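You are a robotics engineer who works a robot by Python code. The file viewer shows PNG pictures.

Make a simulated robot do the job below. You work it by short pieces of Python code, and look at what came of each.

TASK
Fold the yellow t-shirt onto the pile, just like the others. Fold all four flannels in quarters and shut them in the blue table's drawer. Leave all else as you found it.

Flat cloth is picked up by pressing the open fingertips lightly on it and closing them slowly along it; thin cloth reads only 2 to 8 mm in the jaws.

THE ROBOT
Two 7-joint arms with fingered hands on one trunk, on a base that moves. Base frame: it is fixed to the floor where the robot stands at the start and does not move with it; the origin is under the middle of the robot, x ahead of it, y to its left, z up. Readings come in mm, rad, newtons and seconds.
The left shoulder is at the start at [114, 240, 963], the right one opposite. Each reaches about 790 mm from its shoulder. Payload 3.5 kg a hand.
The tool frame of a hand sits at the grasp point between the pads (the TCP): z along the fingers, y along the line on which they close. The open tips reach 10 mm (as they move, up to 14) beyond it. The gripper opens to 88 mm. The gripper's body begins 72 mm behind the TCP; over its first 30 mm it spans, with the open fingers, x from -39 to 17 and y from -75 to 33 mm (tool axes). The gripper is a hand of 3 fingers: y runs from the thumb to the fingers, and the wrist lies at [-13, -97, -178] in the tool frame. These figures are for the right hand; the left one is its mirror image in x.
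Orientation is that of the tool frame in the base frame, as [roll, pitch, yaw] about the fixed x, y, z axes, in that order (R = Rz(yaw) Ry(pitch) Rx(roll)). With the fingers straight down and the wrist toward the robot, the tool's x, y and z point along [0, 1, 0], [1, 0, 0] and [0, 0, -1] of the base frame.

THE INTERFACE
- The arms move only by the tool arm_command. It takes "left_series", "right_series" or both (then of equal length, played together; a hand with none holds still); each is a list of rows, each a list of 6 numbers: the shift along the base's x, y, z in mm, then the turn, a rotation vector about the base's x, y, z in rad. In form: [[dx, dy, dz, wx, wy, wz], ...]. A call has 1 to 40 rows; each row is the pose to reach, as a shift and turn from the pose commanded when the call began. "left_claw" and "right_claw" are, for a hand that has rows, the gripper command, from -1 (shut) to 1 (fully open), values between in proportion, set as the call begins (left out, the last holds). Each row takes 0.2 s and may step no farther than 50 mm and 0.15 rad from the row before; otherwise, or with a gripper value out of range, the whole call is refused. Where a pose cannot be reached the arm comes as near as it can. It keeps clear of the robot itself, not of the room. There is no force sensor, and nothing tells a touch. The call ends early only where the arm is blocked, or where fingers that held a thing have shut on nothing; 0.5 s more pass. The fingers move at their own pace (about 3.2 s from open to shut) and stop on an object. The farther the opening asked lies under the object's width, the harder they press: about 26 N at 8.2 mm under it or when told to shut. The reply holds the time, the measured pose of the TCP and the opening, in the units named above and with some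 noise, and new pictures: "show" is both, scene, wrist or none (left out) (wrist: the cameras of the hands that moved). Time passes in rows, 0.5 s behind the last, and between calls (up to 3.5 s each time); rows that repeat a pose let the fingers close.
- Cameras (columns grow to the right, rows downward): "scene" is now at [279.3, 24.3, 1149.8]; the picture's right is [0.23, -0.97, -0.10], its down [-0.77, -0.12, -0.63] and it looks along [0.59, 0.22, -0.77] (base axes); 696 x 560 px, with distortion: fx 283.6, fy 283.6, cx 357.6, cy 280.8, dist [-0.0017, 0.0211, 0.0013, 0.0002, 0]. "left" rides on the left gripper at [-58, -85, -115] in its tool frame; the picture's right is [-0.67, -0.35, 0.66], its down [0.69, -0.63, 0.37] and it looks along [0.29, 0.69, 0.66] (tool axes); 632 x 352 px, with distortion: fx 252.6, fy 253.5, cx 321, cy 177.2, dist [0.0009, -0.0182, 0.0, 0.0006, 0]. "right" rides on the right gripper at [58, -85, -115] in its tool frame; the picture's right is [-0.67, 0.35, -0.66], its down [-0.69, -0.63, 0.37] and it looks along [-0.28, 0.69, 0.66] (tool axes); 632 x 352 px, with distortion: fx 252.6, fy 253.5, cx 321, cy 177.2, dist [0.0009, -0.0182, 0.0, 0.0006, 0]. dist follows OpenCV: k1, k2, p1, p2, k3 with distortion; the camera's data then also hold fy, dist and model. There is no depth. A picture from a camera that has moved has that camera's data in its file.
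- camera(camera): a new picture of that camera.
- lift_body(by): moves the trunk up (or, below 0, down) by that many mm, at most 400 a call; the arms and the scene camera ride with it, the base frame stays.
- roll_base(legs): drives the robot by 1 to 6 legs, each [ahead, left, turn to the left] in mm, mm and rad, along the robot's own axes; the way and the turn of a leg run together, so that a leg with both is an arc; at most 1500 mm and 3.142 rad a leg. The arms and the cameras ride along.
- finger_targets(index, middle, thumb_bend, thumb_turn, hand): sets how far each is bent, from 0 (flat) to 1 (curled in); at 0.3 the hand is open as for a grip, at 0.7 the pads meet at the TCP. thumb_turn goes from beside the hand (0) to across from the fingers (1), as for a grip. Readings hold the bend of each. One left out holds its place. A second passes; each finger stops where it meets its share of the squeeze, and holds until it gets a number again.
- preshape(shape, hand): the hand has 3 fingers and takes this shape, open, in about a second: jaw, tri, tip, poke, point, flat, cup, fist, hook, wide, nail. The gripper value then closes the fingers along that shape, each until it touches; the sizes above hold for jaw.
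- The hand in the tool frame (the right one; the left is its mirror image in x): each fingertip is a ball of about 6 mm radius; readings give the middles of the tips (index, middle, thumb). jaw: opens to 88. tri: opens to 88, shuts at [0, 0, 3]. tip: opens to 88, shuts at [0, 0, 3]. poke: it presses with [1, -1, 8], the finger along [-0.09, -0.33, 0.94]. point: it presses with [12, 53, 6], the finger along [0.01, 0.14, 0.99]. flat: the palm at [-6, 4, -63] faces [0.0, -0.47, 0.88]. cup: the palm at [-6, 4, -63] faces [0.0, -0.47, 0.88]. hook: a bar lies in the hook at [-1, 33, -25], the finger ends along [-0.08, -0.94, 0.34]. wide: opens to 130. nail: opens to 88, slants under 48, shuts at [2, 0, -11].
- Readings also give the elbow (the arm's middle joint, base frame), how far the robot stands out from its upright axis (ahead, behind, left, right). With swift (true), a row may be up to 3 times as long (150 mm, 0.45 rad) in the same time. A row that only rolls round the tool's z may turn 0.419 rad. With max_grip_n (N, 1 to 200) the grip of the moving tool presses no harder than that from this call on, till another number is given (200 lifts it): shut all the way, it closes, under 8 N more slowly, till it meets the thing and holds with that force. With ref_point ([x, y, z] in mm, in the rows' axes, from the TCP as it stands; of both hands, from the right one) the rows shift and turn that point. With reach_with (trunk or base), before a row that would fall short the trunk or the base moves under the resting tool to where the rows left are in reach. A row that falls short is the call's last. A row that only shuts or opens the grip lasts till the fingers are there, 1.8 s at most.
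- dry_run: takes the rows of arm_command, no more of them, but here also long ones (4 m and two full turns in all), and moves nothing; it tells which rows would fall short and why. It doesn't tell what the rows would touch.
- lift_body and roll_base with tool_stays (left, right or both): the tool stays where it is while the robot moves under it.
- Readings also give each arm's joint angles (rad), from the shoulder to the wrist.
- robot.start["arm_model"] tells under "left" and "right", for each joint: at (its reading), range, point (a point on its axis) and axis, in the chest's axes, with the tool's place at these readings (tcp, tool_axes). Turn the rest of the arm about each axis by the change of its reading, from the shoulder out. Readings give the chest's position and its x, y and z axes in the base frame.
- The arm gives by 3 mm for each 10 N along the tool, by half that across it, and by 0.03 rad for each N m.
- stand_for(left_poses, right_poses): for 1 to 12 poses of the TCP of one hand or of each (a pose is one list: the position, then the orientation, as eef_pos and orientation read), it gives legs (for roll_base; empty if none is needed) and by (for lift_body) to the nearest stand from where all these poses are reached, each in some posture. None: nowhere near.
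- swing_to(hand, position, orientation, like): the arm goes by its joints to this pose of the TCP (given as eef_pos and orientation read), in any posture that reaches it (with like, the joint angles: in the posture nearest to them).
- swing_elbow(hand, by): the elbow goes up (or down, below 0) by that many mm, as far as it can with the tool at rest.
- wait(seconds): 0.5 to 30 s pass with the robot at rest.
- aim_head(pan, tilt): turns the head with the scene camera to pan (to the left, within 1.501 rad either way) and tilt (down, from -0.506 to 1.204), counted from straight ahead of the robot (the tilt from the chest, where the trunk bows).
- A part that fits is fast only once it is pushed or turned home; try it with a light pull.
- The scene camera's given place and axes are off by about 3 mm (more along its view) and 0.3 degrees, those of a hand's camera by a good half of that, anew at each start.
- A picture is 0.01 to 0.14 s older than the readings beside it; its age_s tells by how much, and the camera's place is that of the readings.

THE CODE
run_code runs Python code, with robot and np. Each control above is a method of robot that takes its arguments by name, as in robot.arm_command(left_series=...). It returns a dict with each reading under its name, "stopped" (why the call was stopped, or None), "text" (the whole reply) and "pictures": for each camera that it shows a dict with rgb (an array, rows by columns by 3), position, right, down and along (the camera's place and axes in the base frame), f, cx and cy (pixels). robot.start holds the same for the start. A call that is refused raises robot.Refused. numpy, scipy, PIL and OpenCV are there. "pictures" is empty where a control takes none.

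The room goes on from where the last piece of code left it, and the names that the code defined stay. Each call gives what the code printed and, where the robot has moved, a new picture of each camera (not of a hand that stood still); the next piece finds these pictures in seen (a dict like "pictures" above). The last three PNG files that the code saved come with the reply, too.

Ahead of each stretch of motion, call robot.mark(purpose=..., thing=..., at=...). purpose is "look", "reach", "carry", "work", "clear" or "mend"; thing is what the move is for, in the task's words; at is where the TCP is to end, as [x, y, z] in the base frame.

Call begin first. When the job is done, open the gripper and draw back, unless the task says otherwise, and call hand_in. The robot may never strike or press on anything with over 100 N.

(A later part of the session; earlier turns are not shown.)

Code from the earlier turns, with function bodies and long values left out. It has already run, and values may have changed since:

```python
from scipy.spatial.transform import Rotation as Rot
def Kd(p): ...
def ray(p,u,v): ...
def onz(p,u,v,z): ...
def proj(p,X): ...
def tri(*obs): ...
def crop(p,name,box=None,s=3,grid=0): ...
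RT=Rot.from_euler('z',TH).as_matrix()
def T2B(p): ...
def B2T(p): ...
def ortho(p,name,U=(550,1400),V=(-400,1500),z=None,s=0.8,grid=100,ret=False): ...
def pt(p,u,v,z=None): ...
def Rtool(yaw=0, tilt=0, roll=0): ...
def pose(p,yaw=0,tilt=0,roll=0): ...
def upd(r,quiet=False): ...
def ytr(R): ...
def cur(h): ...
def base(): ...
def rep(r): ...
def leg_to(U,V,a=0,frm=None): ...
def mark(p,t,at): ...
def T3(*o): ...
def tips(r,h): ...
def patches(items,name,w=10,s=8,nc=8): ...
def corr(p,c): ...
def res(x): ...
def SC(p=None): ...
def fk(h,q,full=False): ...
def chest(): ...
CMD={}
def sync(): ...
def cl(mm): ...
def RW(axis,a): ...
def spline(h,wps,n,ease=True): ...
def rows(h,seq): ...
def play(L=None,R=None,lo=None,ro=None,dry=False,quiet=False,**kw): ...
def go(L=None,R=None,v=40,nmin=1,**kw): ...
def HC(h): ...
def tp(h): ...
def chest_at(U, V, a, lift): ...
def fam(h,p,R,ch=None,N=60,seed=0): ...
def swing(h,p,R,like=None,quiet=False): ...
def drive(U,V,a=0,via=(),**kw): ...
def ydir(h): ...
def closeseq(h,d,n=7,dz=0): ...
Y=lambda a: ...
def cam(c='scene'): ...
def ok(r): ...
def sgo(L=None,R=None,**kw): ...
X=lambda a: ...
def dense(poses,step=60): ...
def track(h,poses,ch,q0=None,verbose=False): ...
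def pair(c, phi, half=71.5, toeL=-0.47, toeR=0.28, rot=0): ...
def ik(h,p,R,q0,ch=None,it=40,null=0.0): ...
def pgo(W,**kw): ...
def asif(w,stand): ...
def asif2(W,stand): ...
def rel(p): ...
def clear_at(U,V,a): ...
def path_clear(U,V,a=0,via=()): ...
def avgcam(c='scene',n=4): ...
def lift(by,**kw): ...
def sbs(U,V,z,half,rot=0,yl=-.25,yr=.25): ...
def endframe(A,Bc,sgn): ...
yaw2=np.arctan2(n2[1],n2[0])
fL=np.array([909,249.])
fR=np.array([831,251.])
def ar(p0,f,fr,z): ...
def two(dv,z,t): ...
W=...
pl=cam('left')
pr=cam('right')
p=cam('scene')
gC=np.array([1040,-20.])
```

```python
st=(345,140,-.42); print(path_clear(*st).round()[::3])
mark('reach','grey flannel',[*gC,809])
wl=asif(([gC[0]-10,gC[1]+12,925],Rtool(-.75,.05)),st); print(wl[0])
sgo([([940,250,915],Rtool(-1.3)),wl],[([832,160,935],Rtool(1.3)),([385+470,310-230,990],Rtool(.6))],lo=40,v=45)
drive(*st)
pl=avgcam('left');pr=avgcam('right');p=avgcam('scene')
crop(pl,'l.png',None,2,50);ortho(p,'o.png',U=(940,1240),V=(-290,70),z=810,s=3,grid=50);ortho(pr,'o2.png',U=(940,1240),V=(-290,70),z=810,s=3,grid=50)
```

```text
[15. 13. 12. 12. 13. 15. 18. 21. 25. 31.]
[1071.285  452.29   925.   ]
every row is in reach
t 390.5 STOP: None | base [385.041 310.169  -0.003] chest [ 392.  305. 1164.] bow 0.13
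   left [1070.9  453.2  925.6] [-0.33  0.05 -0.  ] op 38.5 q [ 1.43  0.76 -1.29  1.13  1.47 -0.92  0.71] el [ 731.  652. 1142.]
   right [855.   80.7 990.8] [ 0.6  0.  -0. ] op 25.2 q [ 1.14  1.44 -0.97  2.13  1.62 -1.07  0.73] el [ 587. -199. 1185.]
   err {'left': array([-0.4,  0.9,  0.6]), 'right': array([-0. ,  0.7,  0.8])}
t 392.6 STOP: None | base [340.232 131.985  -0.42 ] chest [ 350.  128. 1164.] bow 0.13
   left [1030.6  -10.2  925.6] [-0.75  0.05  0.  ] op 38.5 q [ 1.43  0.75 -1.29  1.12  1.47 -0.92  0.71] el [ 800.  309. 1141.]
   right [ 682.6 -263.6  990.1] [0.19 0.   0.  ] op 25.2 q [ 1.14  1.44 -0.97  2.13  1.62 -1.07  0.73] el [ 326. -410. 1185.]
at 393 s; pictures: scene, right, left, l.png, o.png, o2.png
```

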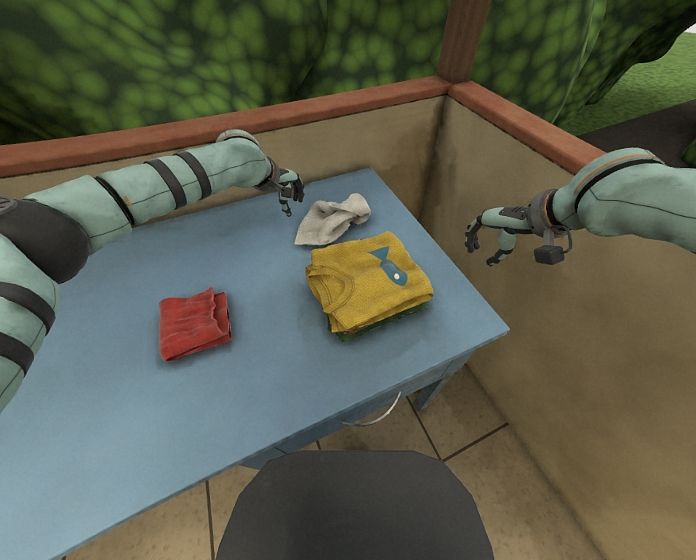

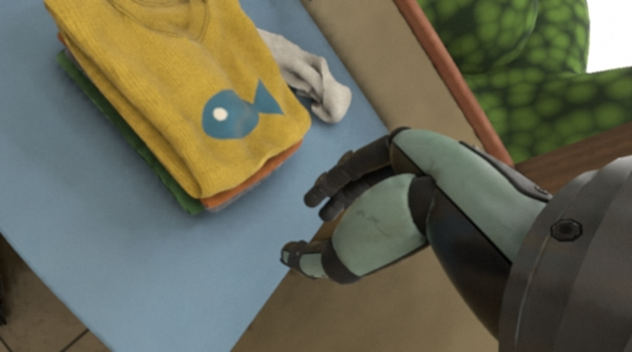

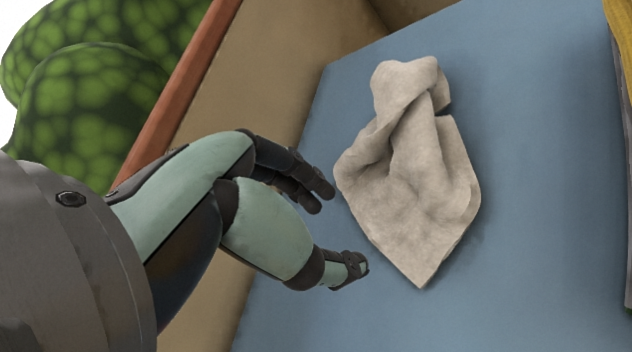

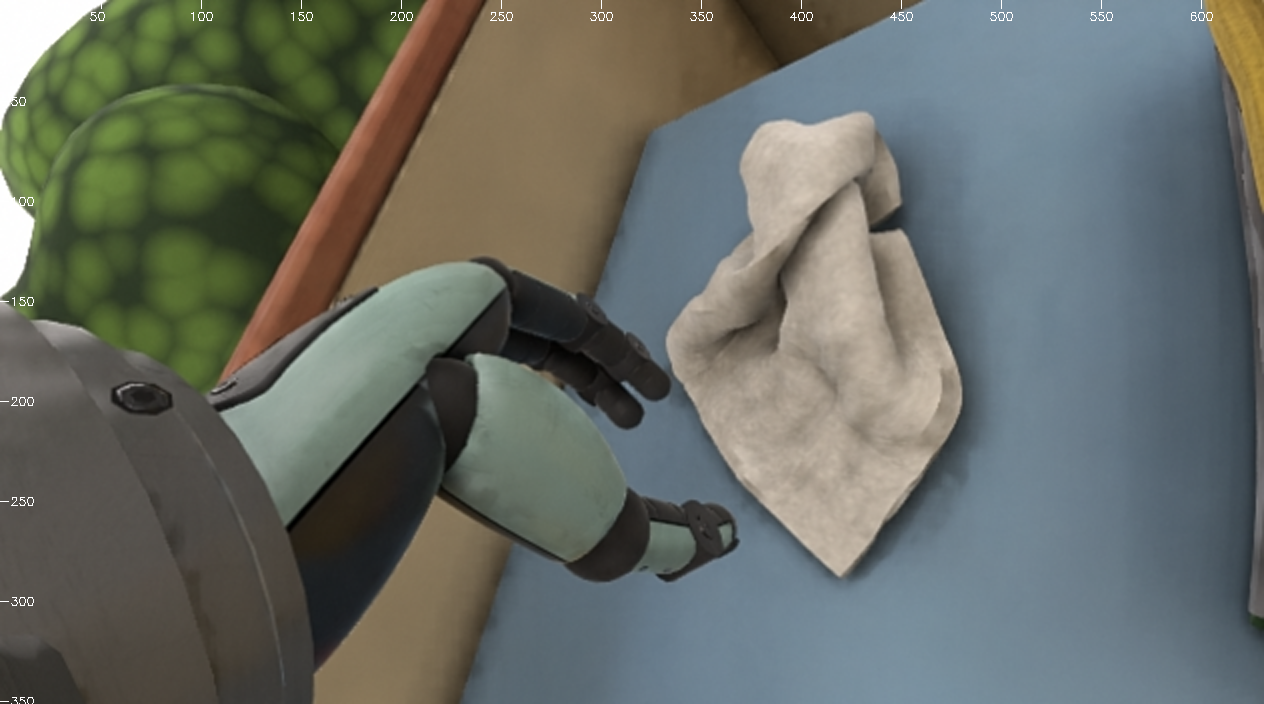

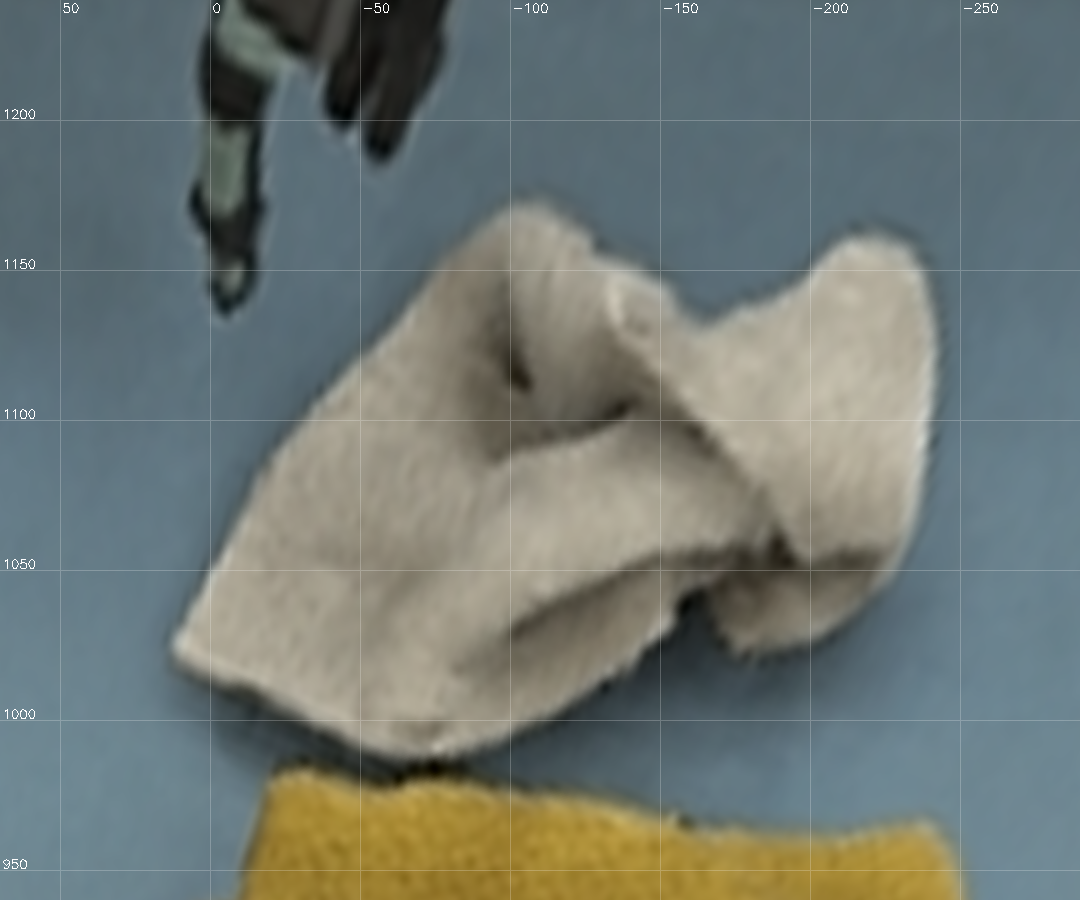

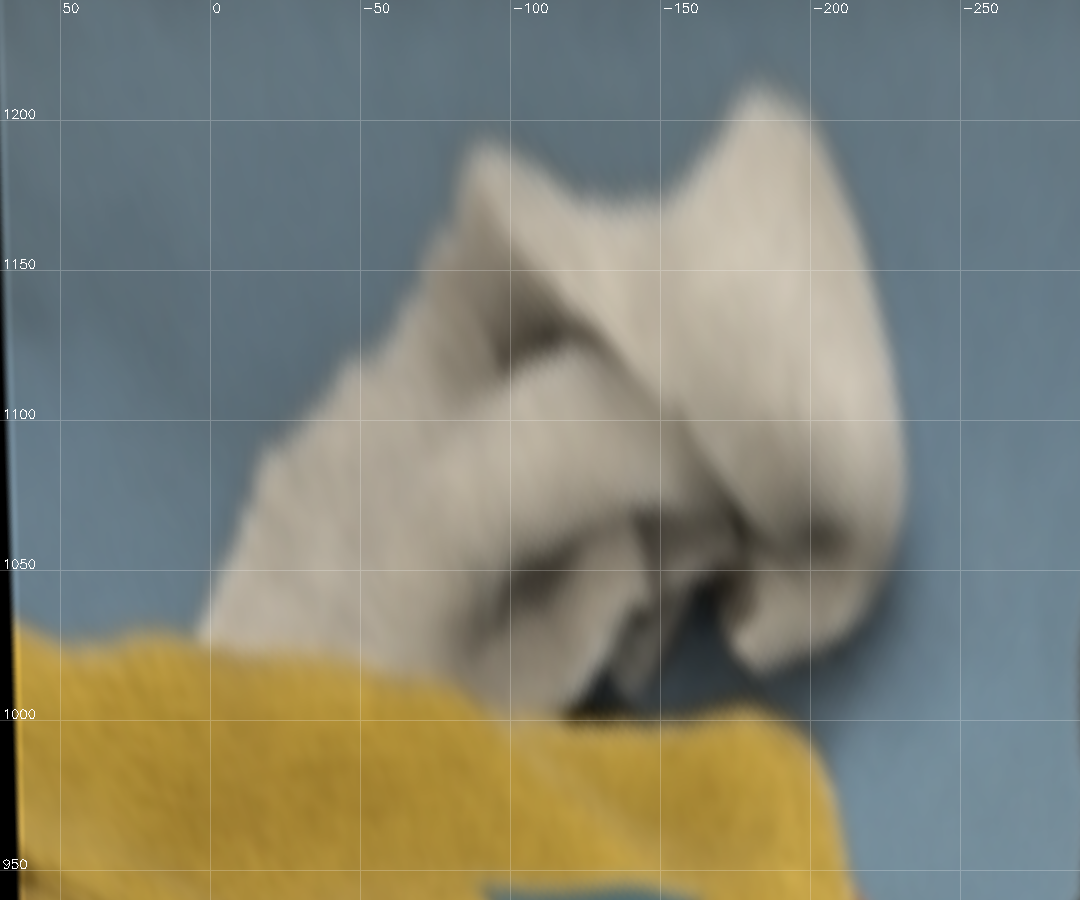

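```python
C=pt(pl,421,288,806); E1=pt(pl,452,243,807); E2=pt(pl,370,238,805); print(C,E1,E2)
d1=(E1-C)[:2];d1/=np.linalg.norm(d1); d2=(E2-C)[:2]; d2/=np.linalg.norm(d2); print(np.degrees(np.arctan2(d1[1],d1[0])),np.degrees(np.arctan2(d2[1],d2[0])))
yw=-.66; yd=np.array([np.cos(yw),np.sin(yw)])
gC=C[:2]+d1*16+yd*17; print(gC)
Rg=Rtool(yw,.02)
mark('reach','grey flannel',[*gC,809])
sgo([([*gC,850],Rg),([*gC,824],Rg)],None,v=30,quiet=True)
go([([*gC,809],Rg)],None,v=8); print(tp('left'))
crop(cam('left'),'l0.png',None,2,50)
play(closeseq('left',15,9),None,lo=0,max_grip_n=15)
pL=CMD['left'][0]
mark('carry','grey flannel',[1000,500,1230])
go([(pL+[0,0,10],Rg),(pL+[3,-6,55],Rg)],None,v=16)
crop(cam('left'),'l.png',None,2,50)
```

```text
[1024.272   10.643  806.   ] [1003.937  -31.402  807.   ] [1086.682  -23.277  805.   ]
-115.81032767061883 -28.524088665838555
[1030.735  -14.184]
every row is in reach
t 394.8 STOP: None | base [340.358 132.049  -0.42 ] chest [ 349.  130. 1165.] bow 0.12
   left [1031.5  -13.1  811.4] [-0.66  0.02 -0.  ] op 38.9 q [ 1.29  0.55 -1.31  0.84  1.31 -0.74  0.71] el [ 782.  269. 1079.]
   right [ 682.8 -261.6  990.8] [ 0.19  0.   -0.  ] op 25.2 q [ 1.14  1.44 -0.97  2.13  1.62 -1.07  0.73] el [ 326. -409. 1185.]
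   err {'left': array([0.8, 1.1, 2.4])}
[[1049.3  -32.   808.6]
 [1057.1  -21.7  809.5]
 [1010.1    3.7  808.5]]
t 397.1 STOP: None | base [340.358 132.049  -0.42 ] chest [ 350.  130. 1164.] bow 0.12
   left [1044.2  -23.1  812.2] [-0.66  0.02 -0.  ] op 0.0 q [ 1.31  0.46 -1.28  0.66  1.4  -0.73  0.55] el [ 774.  242. 1077.]
   right [ 683.1 -262.   990.5] [ 0.19  0.   -0.  ] op 25.2 q [ 1.14  1.44 -0.97  2.12  1.62 -1.07  0.73] el [ 326. -409. 1185.]
   err {'left': array([1.7, 0.3, 3.2])}
t 399.1 STOP: None | base [340.358 132.049  -0.42 ] chest [ 351.  130. 1164.] bow 0.13
   left [1045.5  -28.1  863.7] [-0.66  0.02 -0.  ] op 0.0 q [ 1.39  0.55 -1.31  0.81  1.44 -0.84  0.66] el [ 787.  257. 1108.]
   right [ 683.6 -262.   990.5] [ 0.19  0.   -0.  ] op 25.2 q [ 1.14  1.44 -0.97  2.13  1.62 -1.07  0.73] el [ 326. -409. 1185.]
   err {'left': array([-0. ,  1.3, -0.3])}
at 399 s; pictures: scene, left, l0.png, l.png
```

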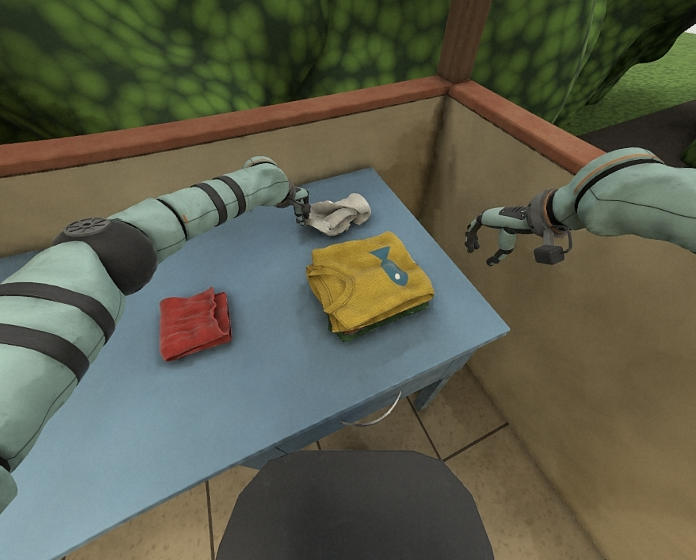

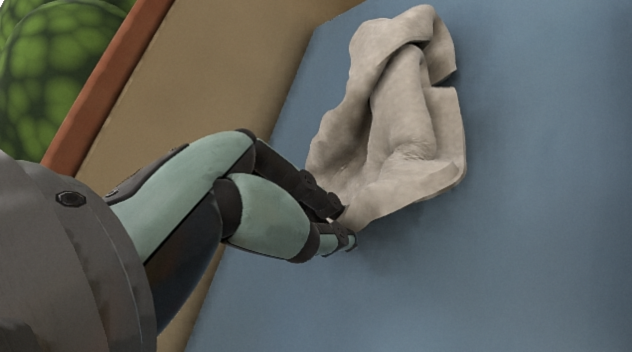

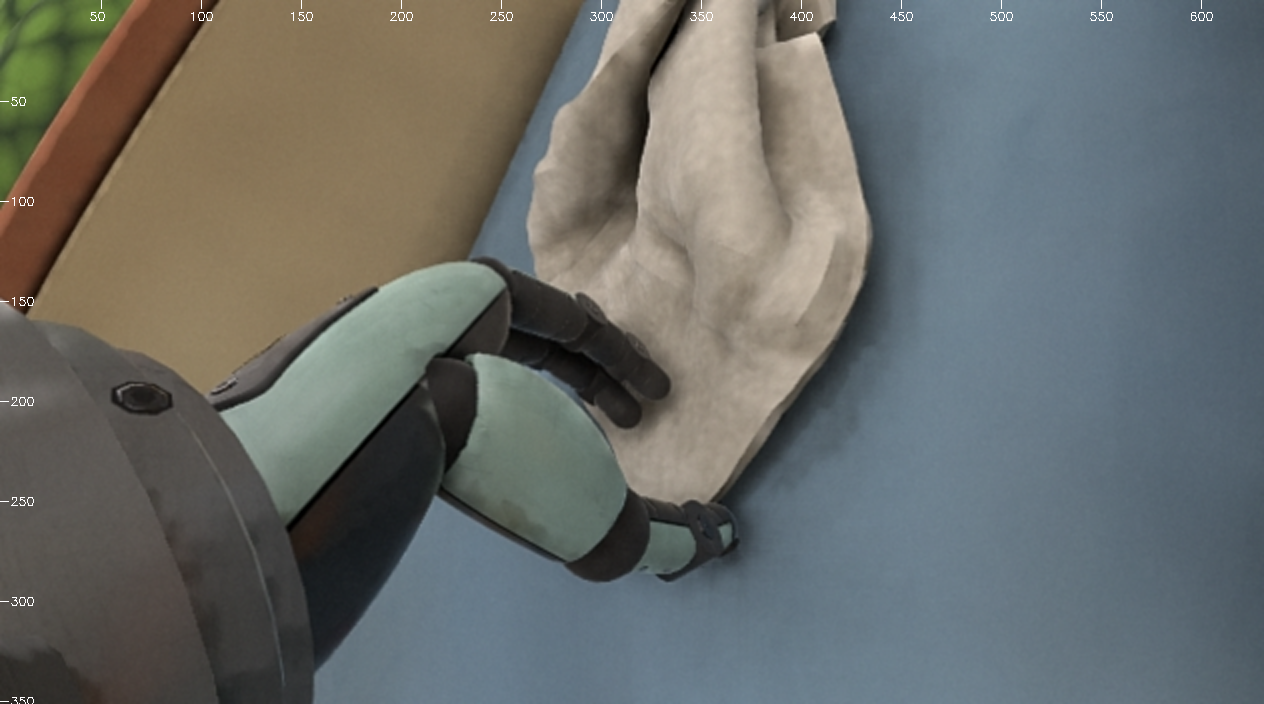

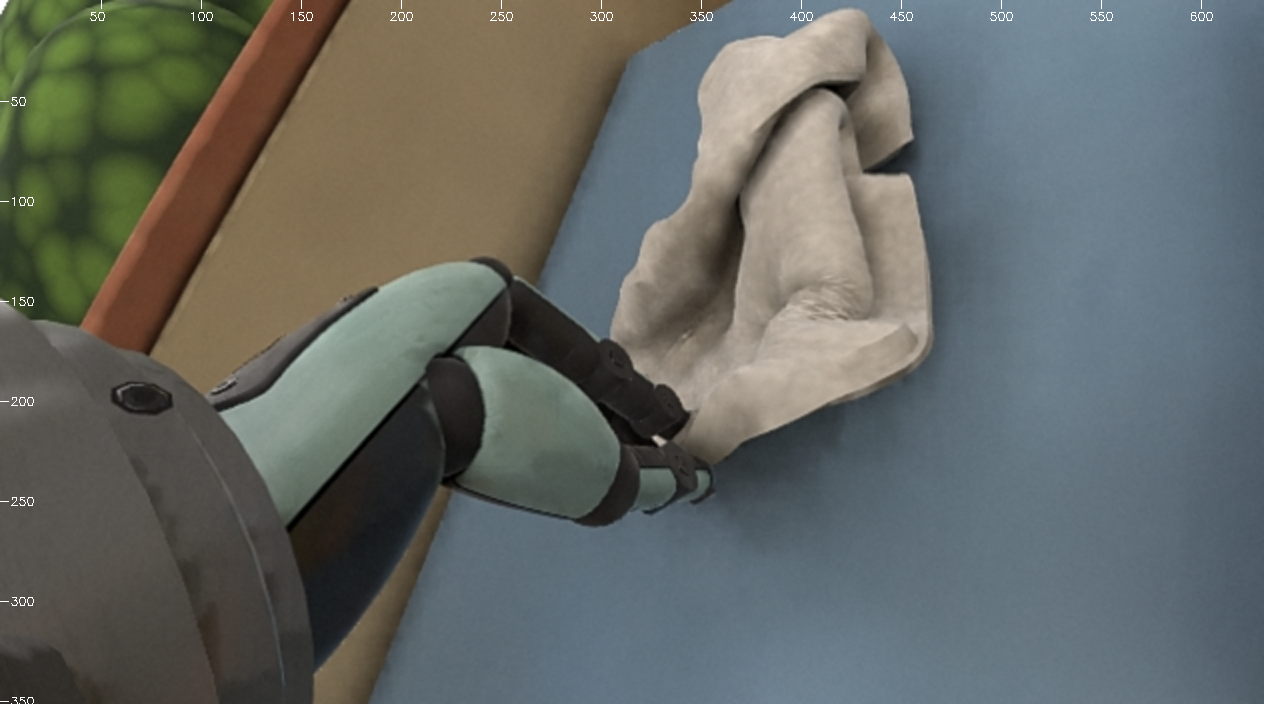

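```python
b=base()
def rel(u,v,z,b=None):
    b=base() if b is None else b
    return np.array([b[0]+u*np.cos(b[2])-v*np.sin(b[2]),b[1]+u*np.sin(b[2])+v*np.cos(b[2]),z])
WL=[([1052,-45,980],Rtool(-.66,.1)),([1050,-20,1120],Rtool(-.75,.35)),([1020,20,1215],Rtool(-.85,.6))]
WR=[(rel(540,-130,1020),Rtool(.8+b[2],.6))]
sgo(WL,WR,v=36)
pl=avgcam('left');pr=avgcam('right');p=avgcam('scene')
crop(pr,'r.png',None,2,50);crop(p,'s.png',(150,0,450,280),4,50)
```

```text
every row is in reach
t 404.5 STOP: None | base [340.358 132.049  -0.42 ] chest [ 351.  130. 1164.] bow 0.13
   left [1019.6   21.6 1214.7] [-0.85  0.6  -0.  ] op 0.0 q [ 1.59  1.18 -1.04  1.58  1.39 -0.79  0.78] el [ 782.  414. 1233.]
   right [ 780.8 -204.9 1020.8] [0.38 0.6  0.  ] op 25.2 q [ 0.92  1.21 -0.8   2.02  1.14 -0.46  0.5 ] el [ 353. -401. 1109.]
   err {'left': array([-0.4,  1.6, -0.3]), 'right': array([0.4, 1.9, 0.8])}
at 405 s; pictures: scene, right, left, r.png, s.png
```

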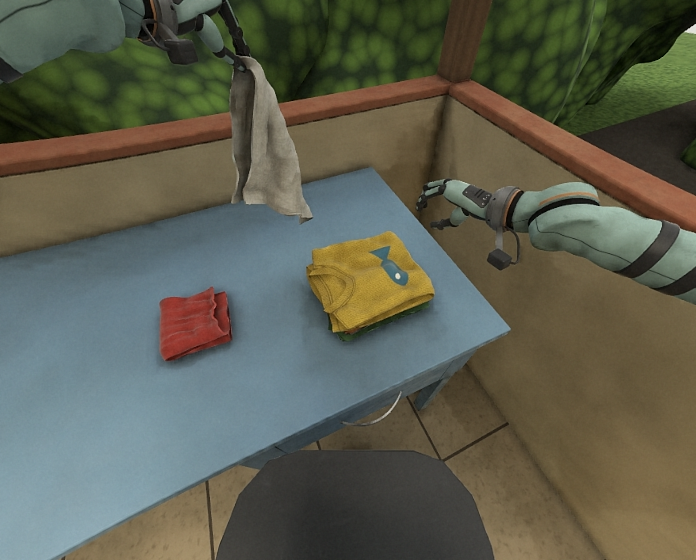

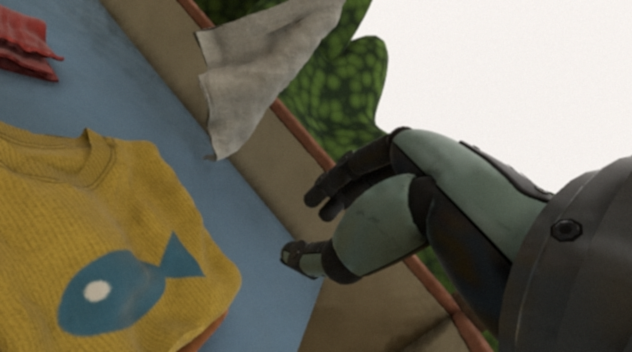

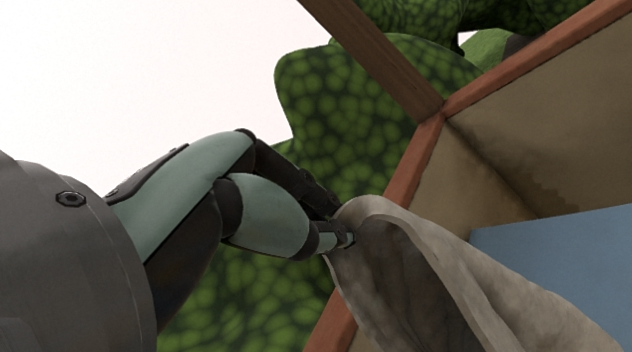

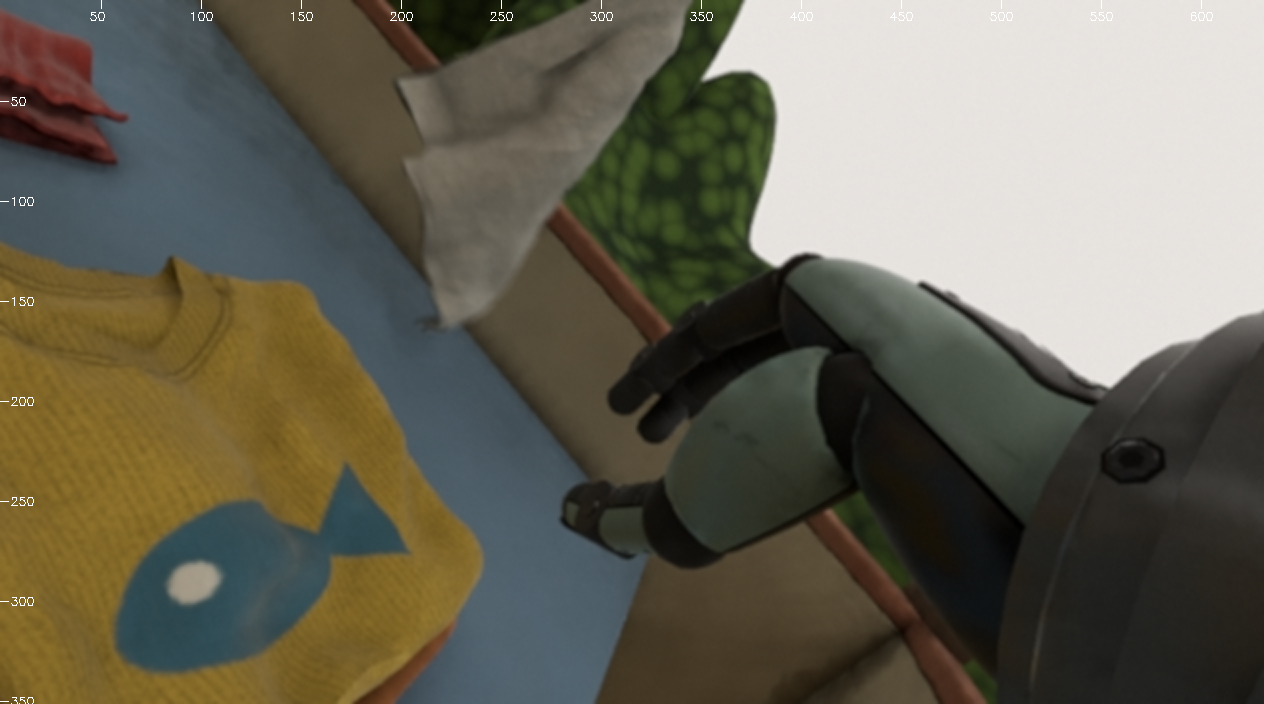

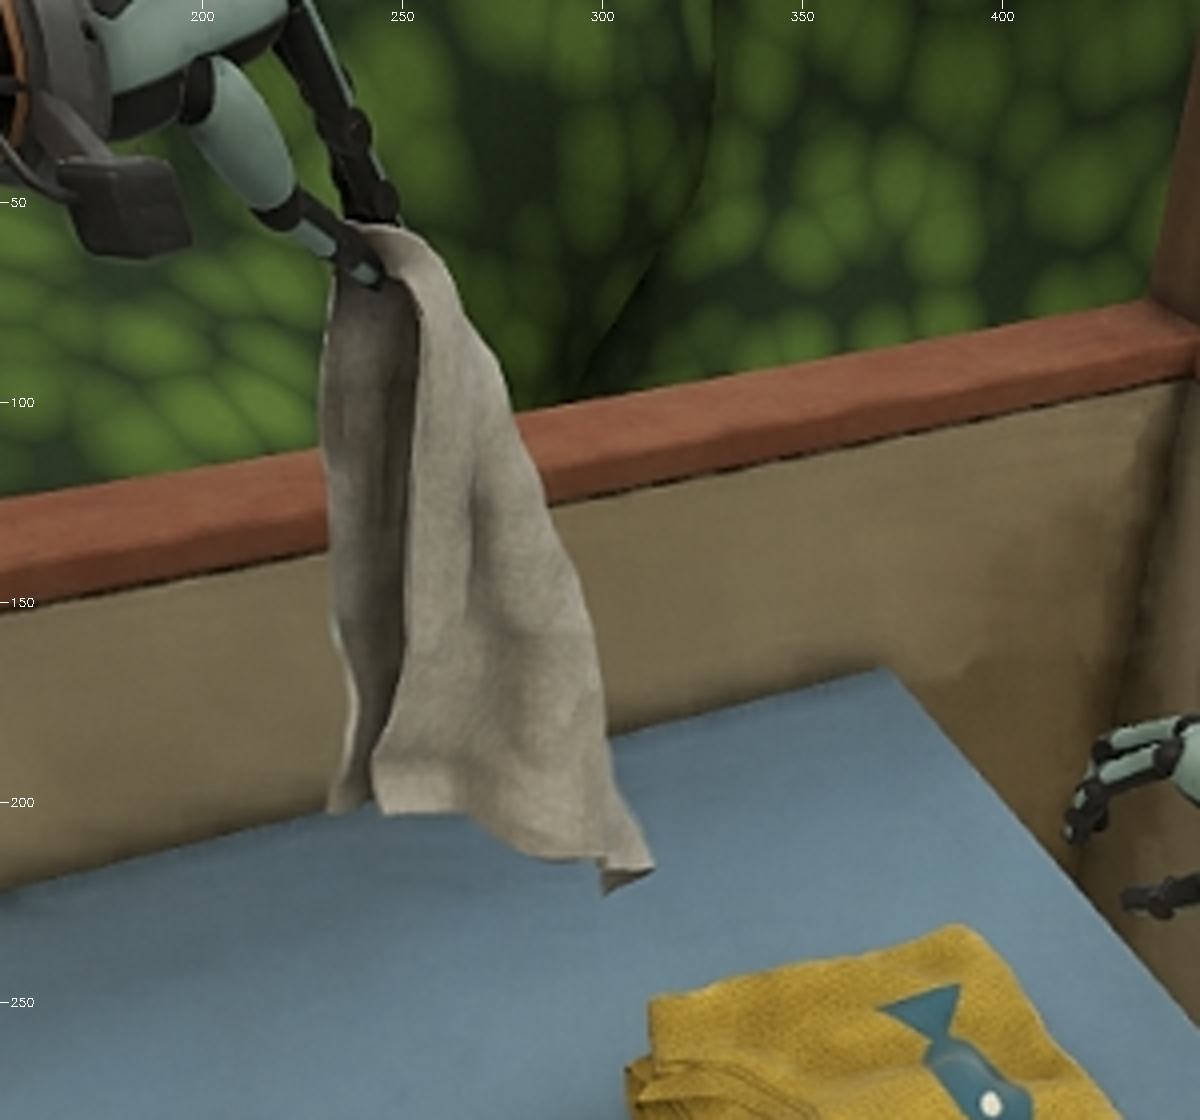

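```python
print('D',T3((p,245,202),(pr,199,39)))
print('mid bottom',T3((p,279,213),(pr,201,78)))
print('opp',T3((p,301,222),(pr,209,161)))
st=(335,590,0); print(path_clear(*st).round()[::3])
crop(pr,'r.png',(170,0,370,190),5,20);crop(p,'s.png',(210,130,330,240),8,20)
```

```text
D (array([ 964.6,   92.1, 1012.3]), [0.2, 0.2])
mid bottom (array([947. ,  36.5, 981.5]), [1.4, 1.4])
opp (array([1024.9,  -17. ,  876. ]), [2.6, 2.6])
[37. 30. 26. 26. 26. 27. 32. 38. 47. 57.]
at 405 s; pictures: r.png, s.png
```

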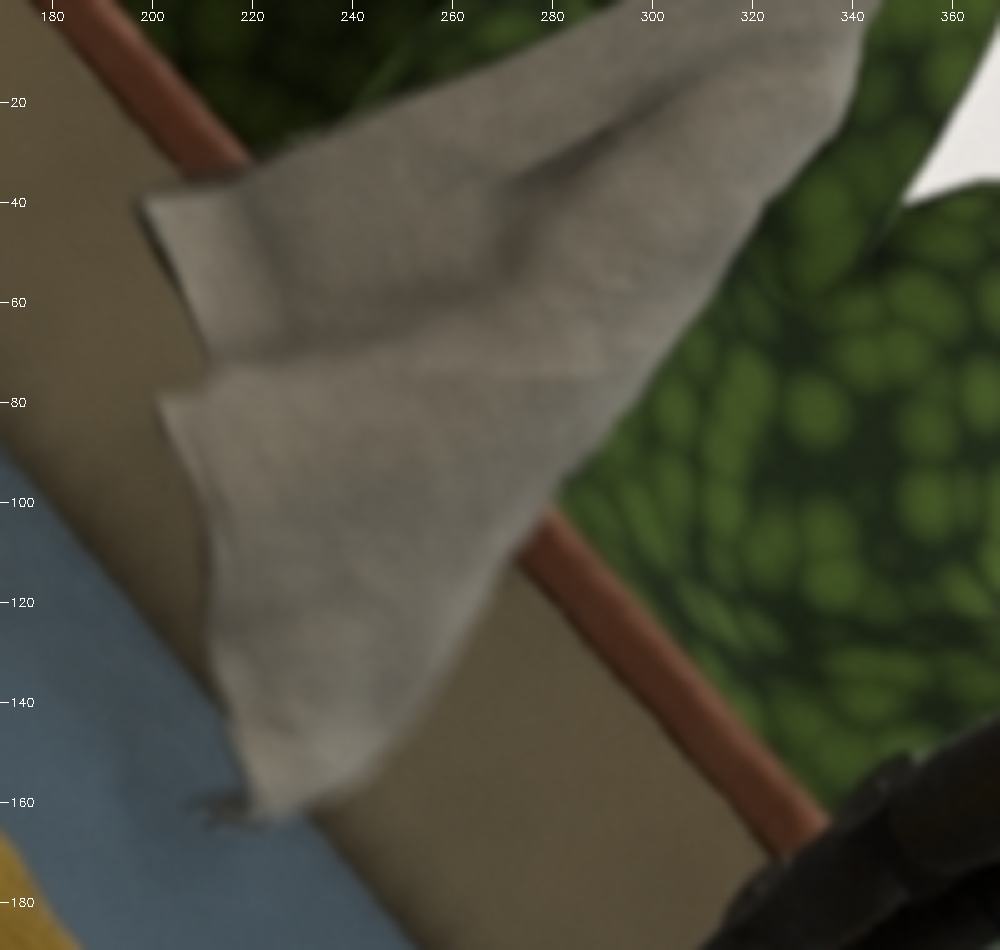

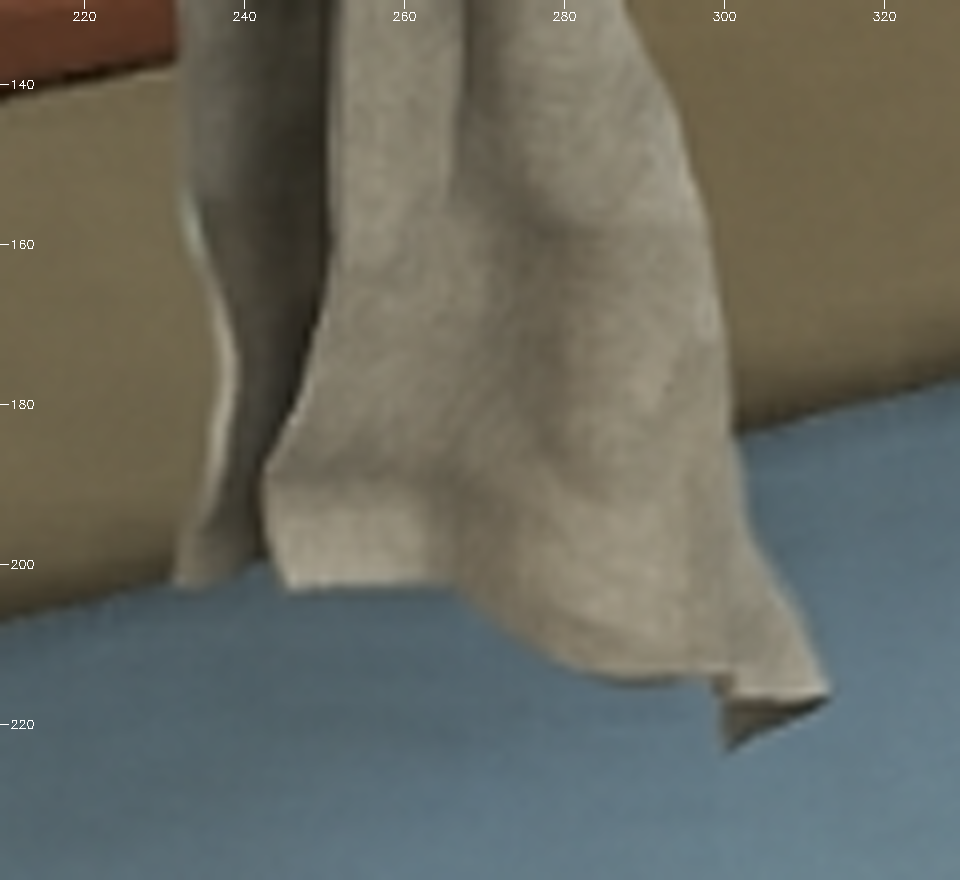

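```python
mark('carry','grey flannel',[1000,766,1215])
drive(335,590,0)
pl=avgcam('left');pr=avgcam('right');p=avgcam('scene')
crop(pr,'r.png',(170,0,370,190),5,20);crop(p,'s.png',(210,130,330,240),8,20)
```

```text
t 408.1 STOP: None | base [335.497 594.51   -0.007] chest [ 348.  594. 1164.] bow 0.13
   left [1003.2  765.4 1214.1] [-0.43  0.6  -0.  ] op 0.0 q [ 1.59  1.18 -1.04  1.58  1.39 -0.79  0.78] el [ 626. 1029. 1233.]
   right [ 876.1  460.6 1020.7] [0.8 0.6 0. ] op 25.2 q [ 0.92  1.21 -0.8   2.02  1.14 -0.46  0.5 ] el [ 564.  108. 1109.]
at 408 s; pictures: scene, right, left, r.png, s.png
```

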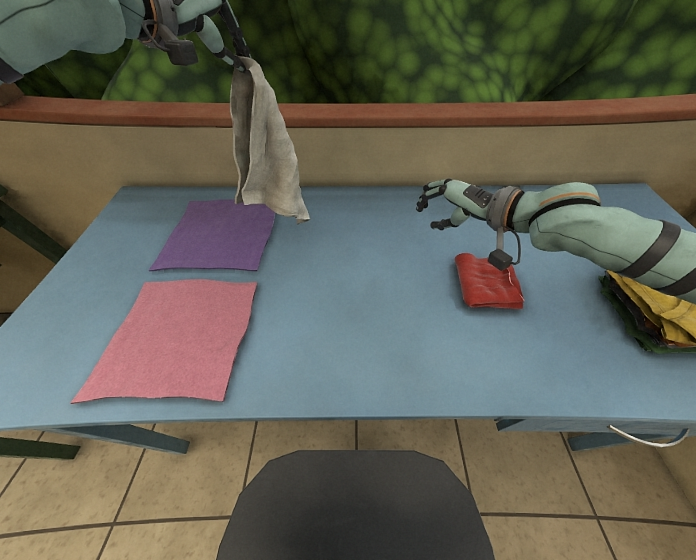

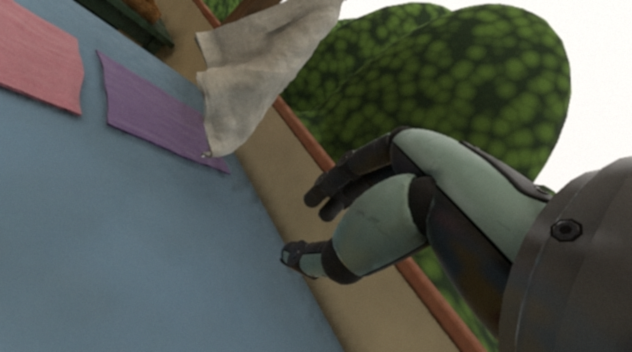

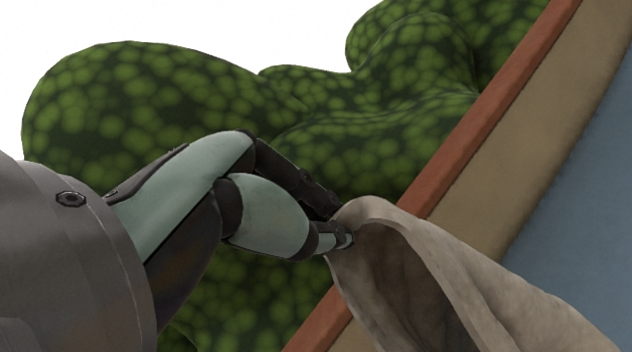

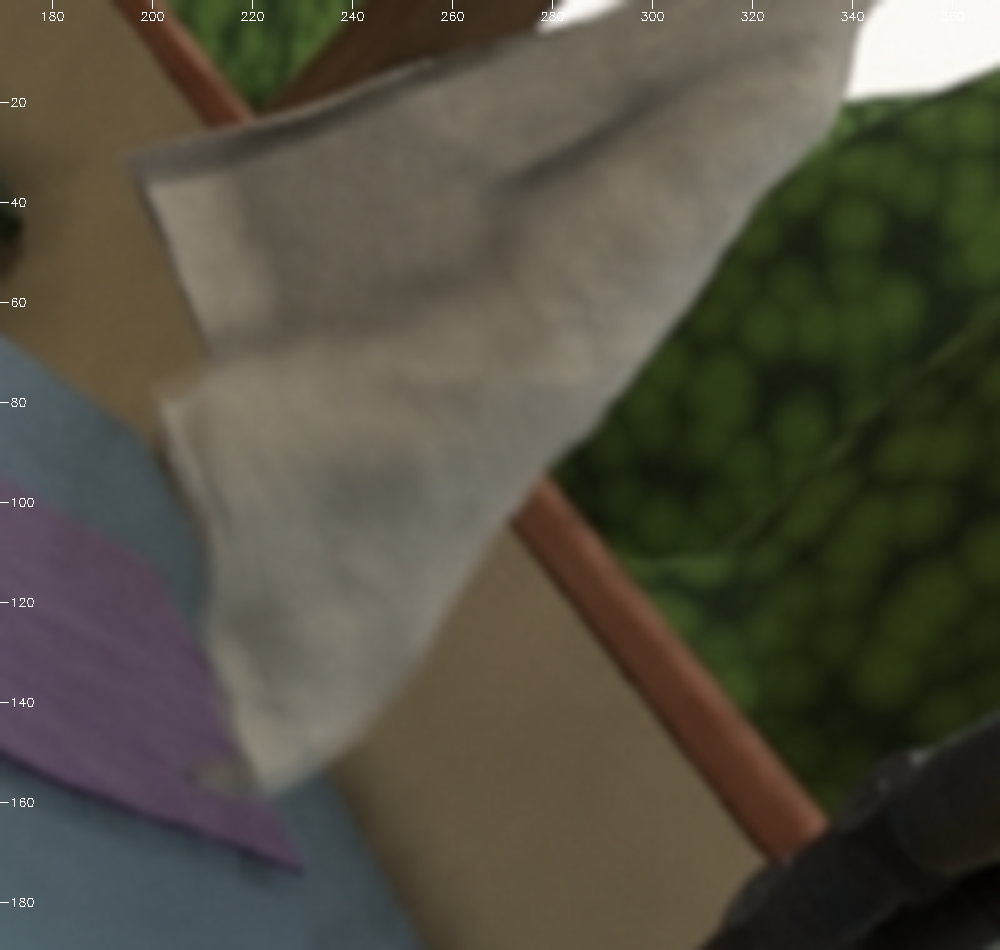

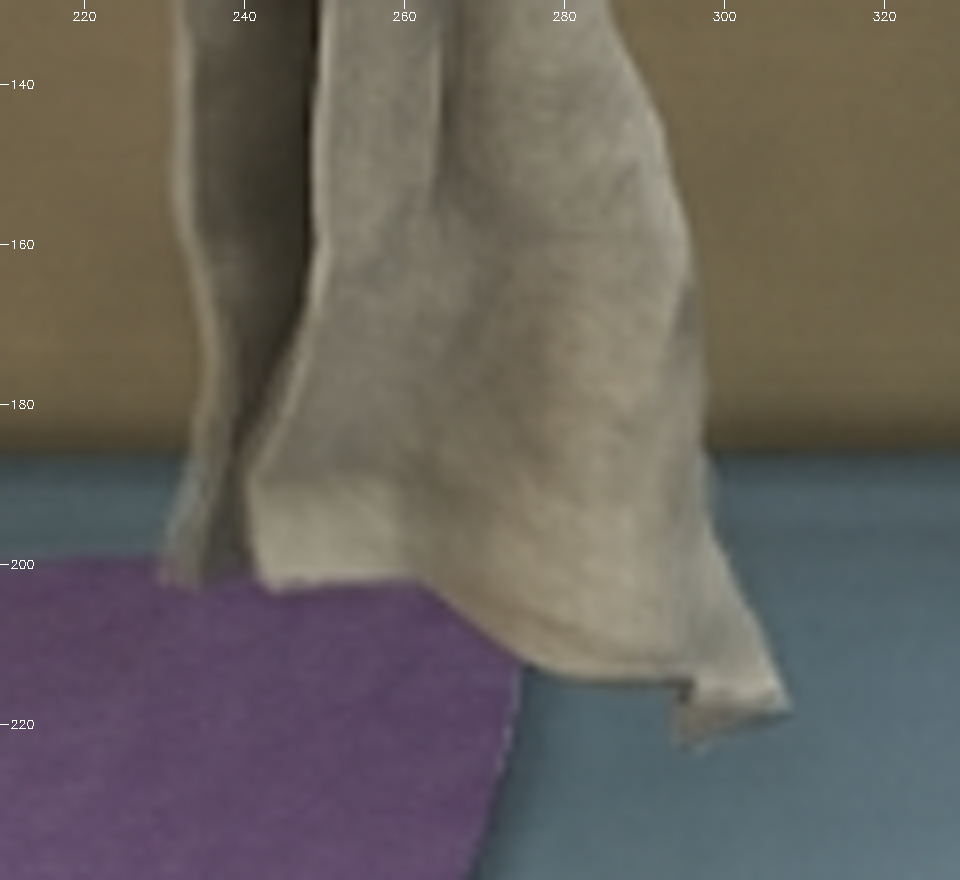

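```python
pr=avgcam('right');p=avgcam('scene')
crop(pr,'r.png',(180,0,300,110),8,10);crop(p,'s.png',(210,130,330,240),8,10)
print('D',T3((p,243,203),(pr,198,36)))
print('E',T3((p,230,202),(pr,194,31)))
print('bend',T3((p,241,189),(pr,214,34)))
print('dent',T3((p,261,202),(pr,211,68)))
```

```text
D (array([ 921.6,  809.3, 1013.5]), [1.1, 1.1])
E (array([ 925.5,  835.9, 1012. ]), [0.5, 0.5])
bend (array([ 937.4,  811. , 1032.1]), [0.3, 0.3])
dent (array([952.1, 786.3, 993.1]), [2.0, 2.0])
at 412 s; pictures: r.png, s.png
```

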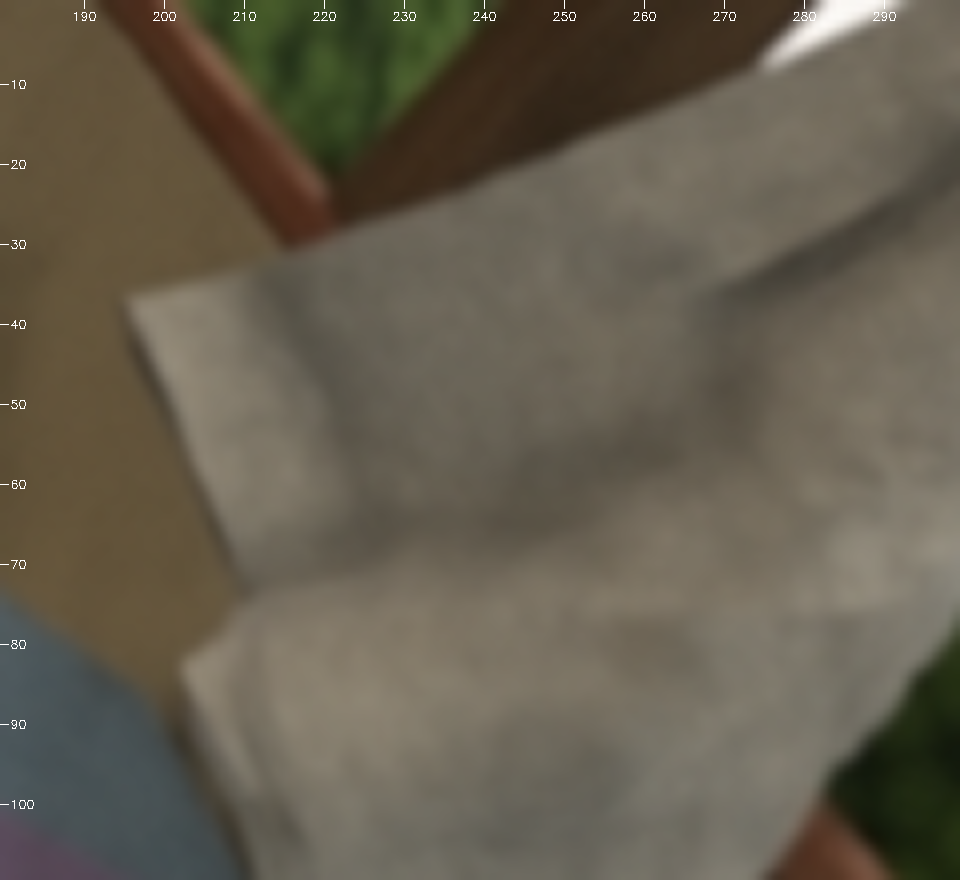

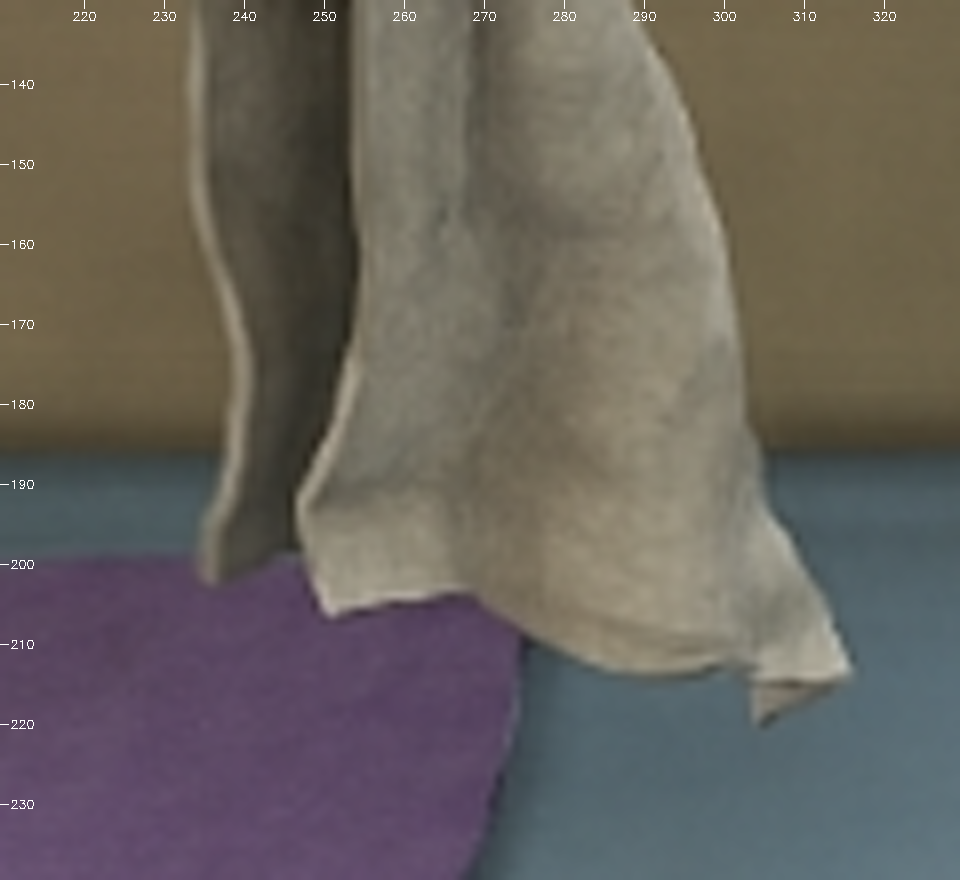

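```python
D,_=T3((p,251,206),(pr,195.5,37)); Bd,_=T3((p,247,192),(pr,211,33)); Dn,e_=T3((p,267,203),(pr,209,69)); print(D,Bd,Dn,e_)
nv=lambda v: np.array(v,float)/np.linalg.norm(v)
eu=nv(Bd-D); eb=nv(Dn-D); nrm=nv(np.cross(eb,eu)); dg=nv(eu+eb); print(eu,eb,nrm,dg)
def Ryz(y,z):
    z=nv(z); y=nv(np.array(y)-z*(z@y)); return RT@np.array([np.cross(y,z),y,z]).T
Rz=lambda a: Rot.from_euler('z',a).as_matrix()
PL0=cur('left')[0]; ch=chest()
for (u,v,z,yw) in [(980,720,1230,-.43),(980,720,1230,-.15),(980,720,1230,.1),(980,660,1230,-.15),(980,766,1215,.1),(980,766,1215,.3)]:
    M=Rz(yw+.43); Dp=np.array([u,v,z])+M@(D-PL0)
    print((u,v,z,yw),'L',track('left',[(np.array([u,v,z],float),Rtool(yw,.6))],ch),Dp.round())
    for da in (0,.3):
      for dz in (0,-.3):
        M2=Rz(yw+.43+da); zz=nv(M2@dg+[0,0,dz]); Rr=Ryz(M2@nrm,zz)
        print('    ',da,dz,track('right',[(Dp-zz*70,Rr),(Dp+zz*22,Rr)],ch),track('right',[(Dp-zz*70,Rr),(Dp+zz*22,Rr),(np.array([960,480,1150.]),Rtool(.6,.2))],ch))
```

```text
[ 912.9  792.4 1012.7] [ 927.6  797.6 1031.8] [944.9 772.7 994. ] [0.1, 0.1]
[0.596 0.211 0.775] [ 0.762 -0.469 -0.446] [-0.27  -0.856  0.441] [ 0.956 -0.182  0.232]
(980, 720, 1230, -0.43) L   0.0/0.86 [ 890.  747. 1029.]
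     0 0 118.8/0.02 118.8/0.02
     0 -0.3  94.2/0.02  94.2/0.02
     0.3 0  87.7/0.02  87.7/0.02
     0.3 -0.3  47.7/0.02  47.7/0.02
(980, 720, 1230, -0.15) L   0.0/0.79 [ 886.  721. 1029.]
     0 0  16.8/0.02  16.8/0.02
     0 -0.3  35.2/0.02  35.2/0.02
     0.3 0   0.2/0.02   5.4/0.02
     0.3 -0.3   0.2/0.02   0.2/0.02
(980, 720, 1230, 0.1) L   0.0/0.80 [ 888.  698. 1029.]
     0 0   0.1/0.02  10.1/0.02
     0 -0.3   0.2/0.02   0.2/0.02
     0.3 0   0.2/0.02   0.3/0.02
     0.3 -0.3   0.2/0.02   0.2/0.02
(980, 660, 1230, -0.15) L   0.0/0.85 [ 886.  661. 1029.]
     0 0   0.1/0.02 168.7/0.02
     0 -0.3   3.8/0.02   3.8/0.02
     0.3 0   0.3/0.02   0.3/0.02
     0.3 -0.3   0.3/0.02   0.3/0.02
(980, 766, 1215, 0.1) L   0.0/0.75 [ 888.  744. 1014.]
     0 0   0.7/0.02   0.7/0.02
     0 -0.3  17.9/0.02  17.9/0.02
     0.3 0   0.1/0.02   0.2/0.02
     0.3 -0.3   0.1/0.02   0.1/0.02
(980, 766, 1215, 0.3) L   0.0/0.78 [ 895.  726. 1014.]
     0 0   0.3/0.02   0.3/0.02
     0 -0.3   0.2/0.02   0.2/0.02
     0.3 0   0.1/0.02   0.1/0.02
     0.3 -0.3   0.3/0.02   0.3/0.02
at 412 s; pictures: none, as the robot has not moved
```

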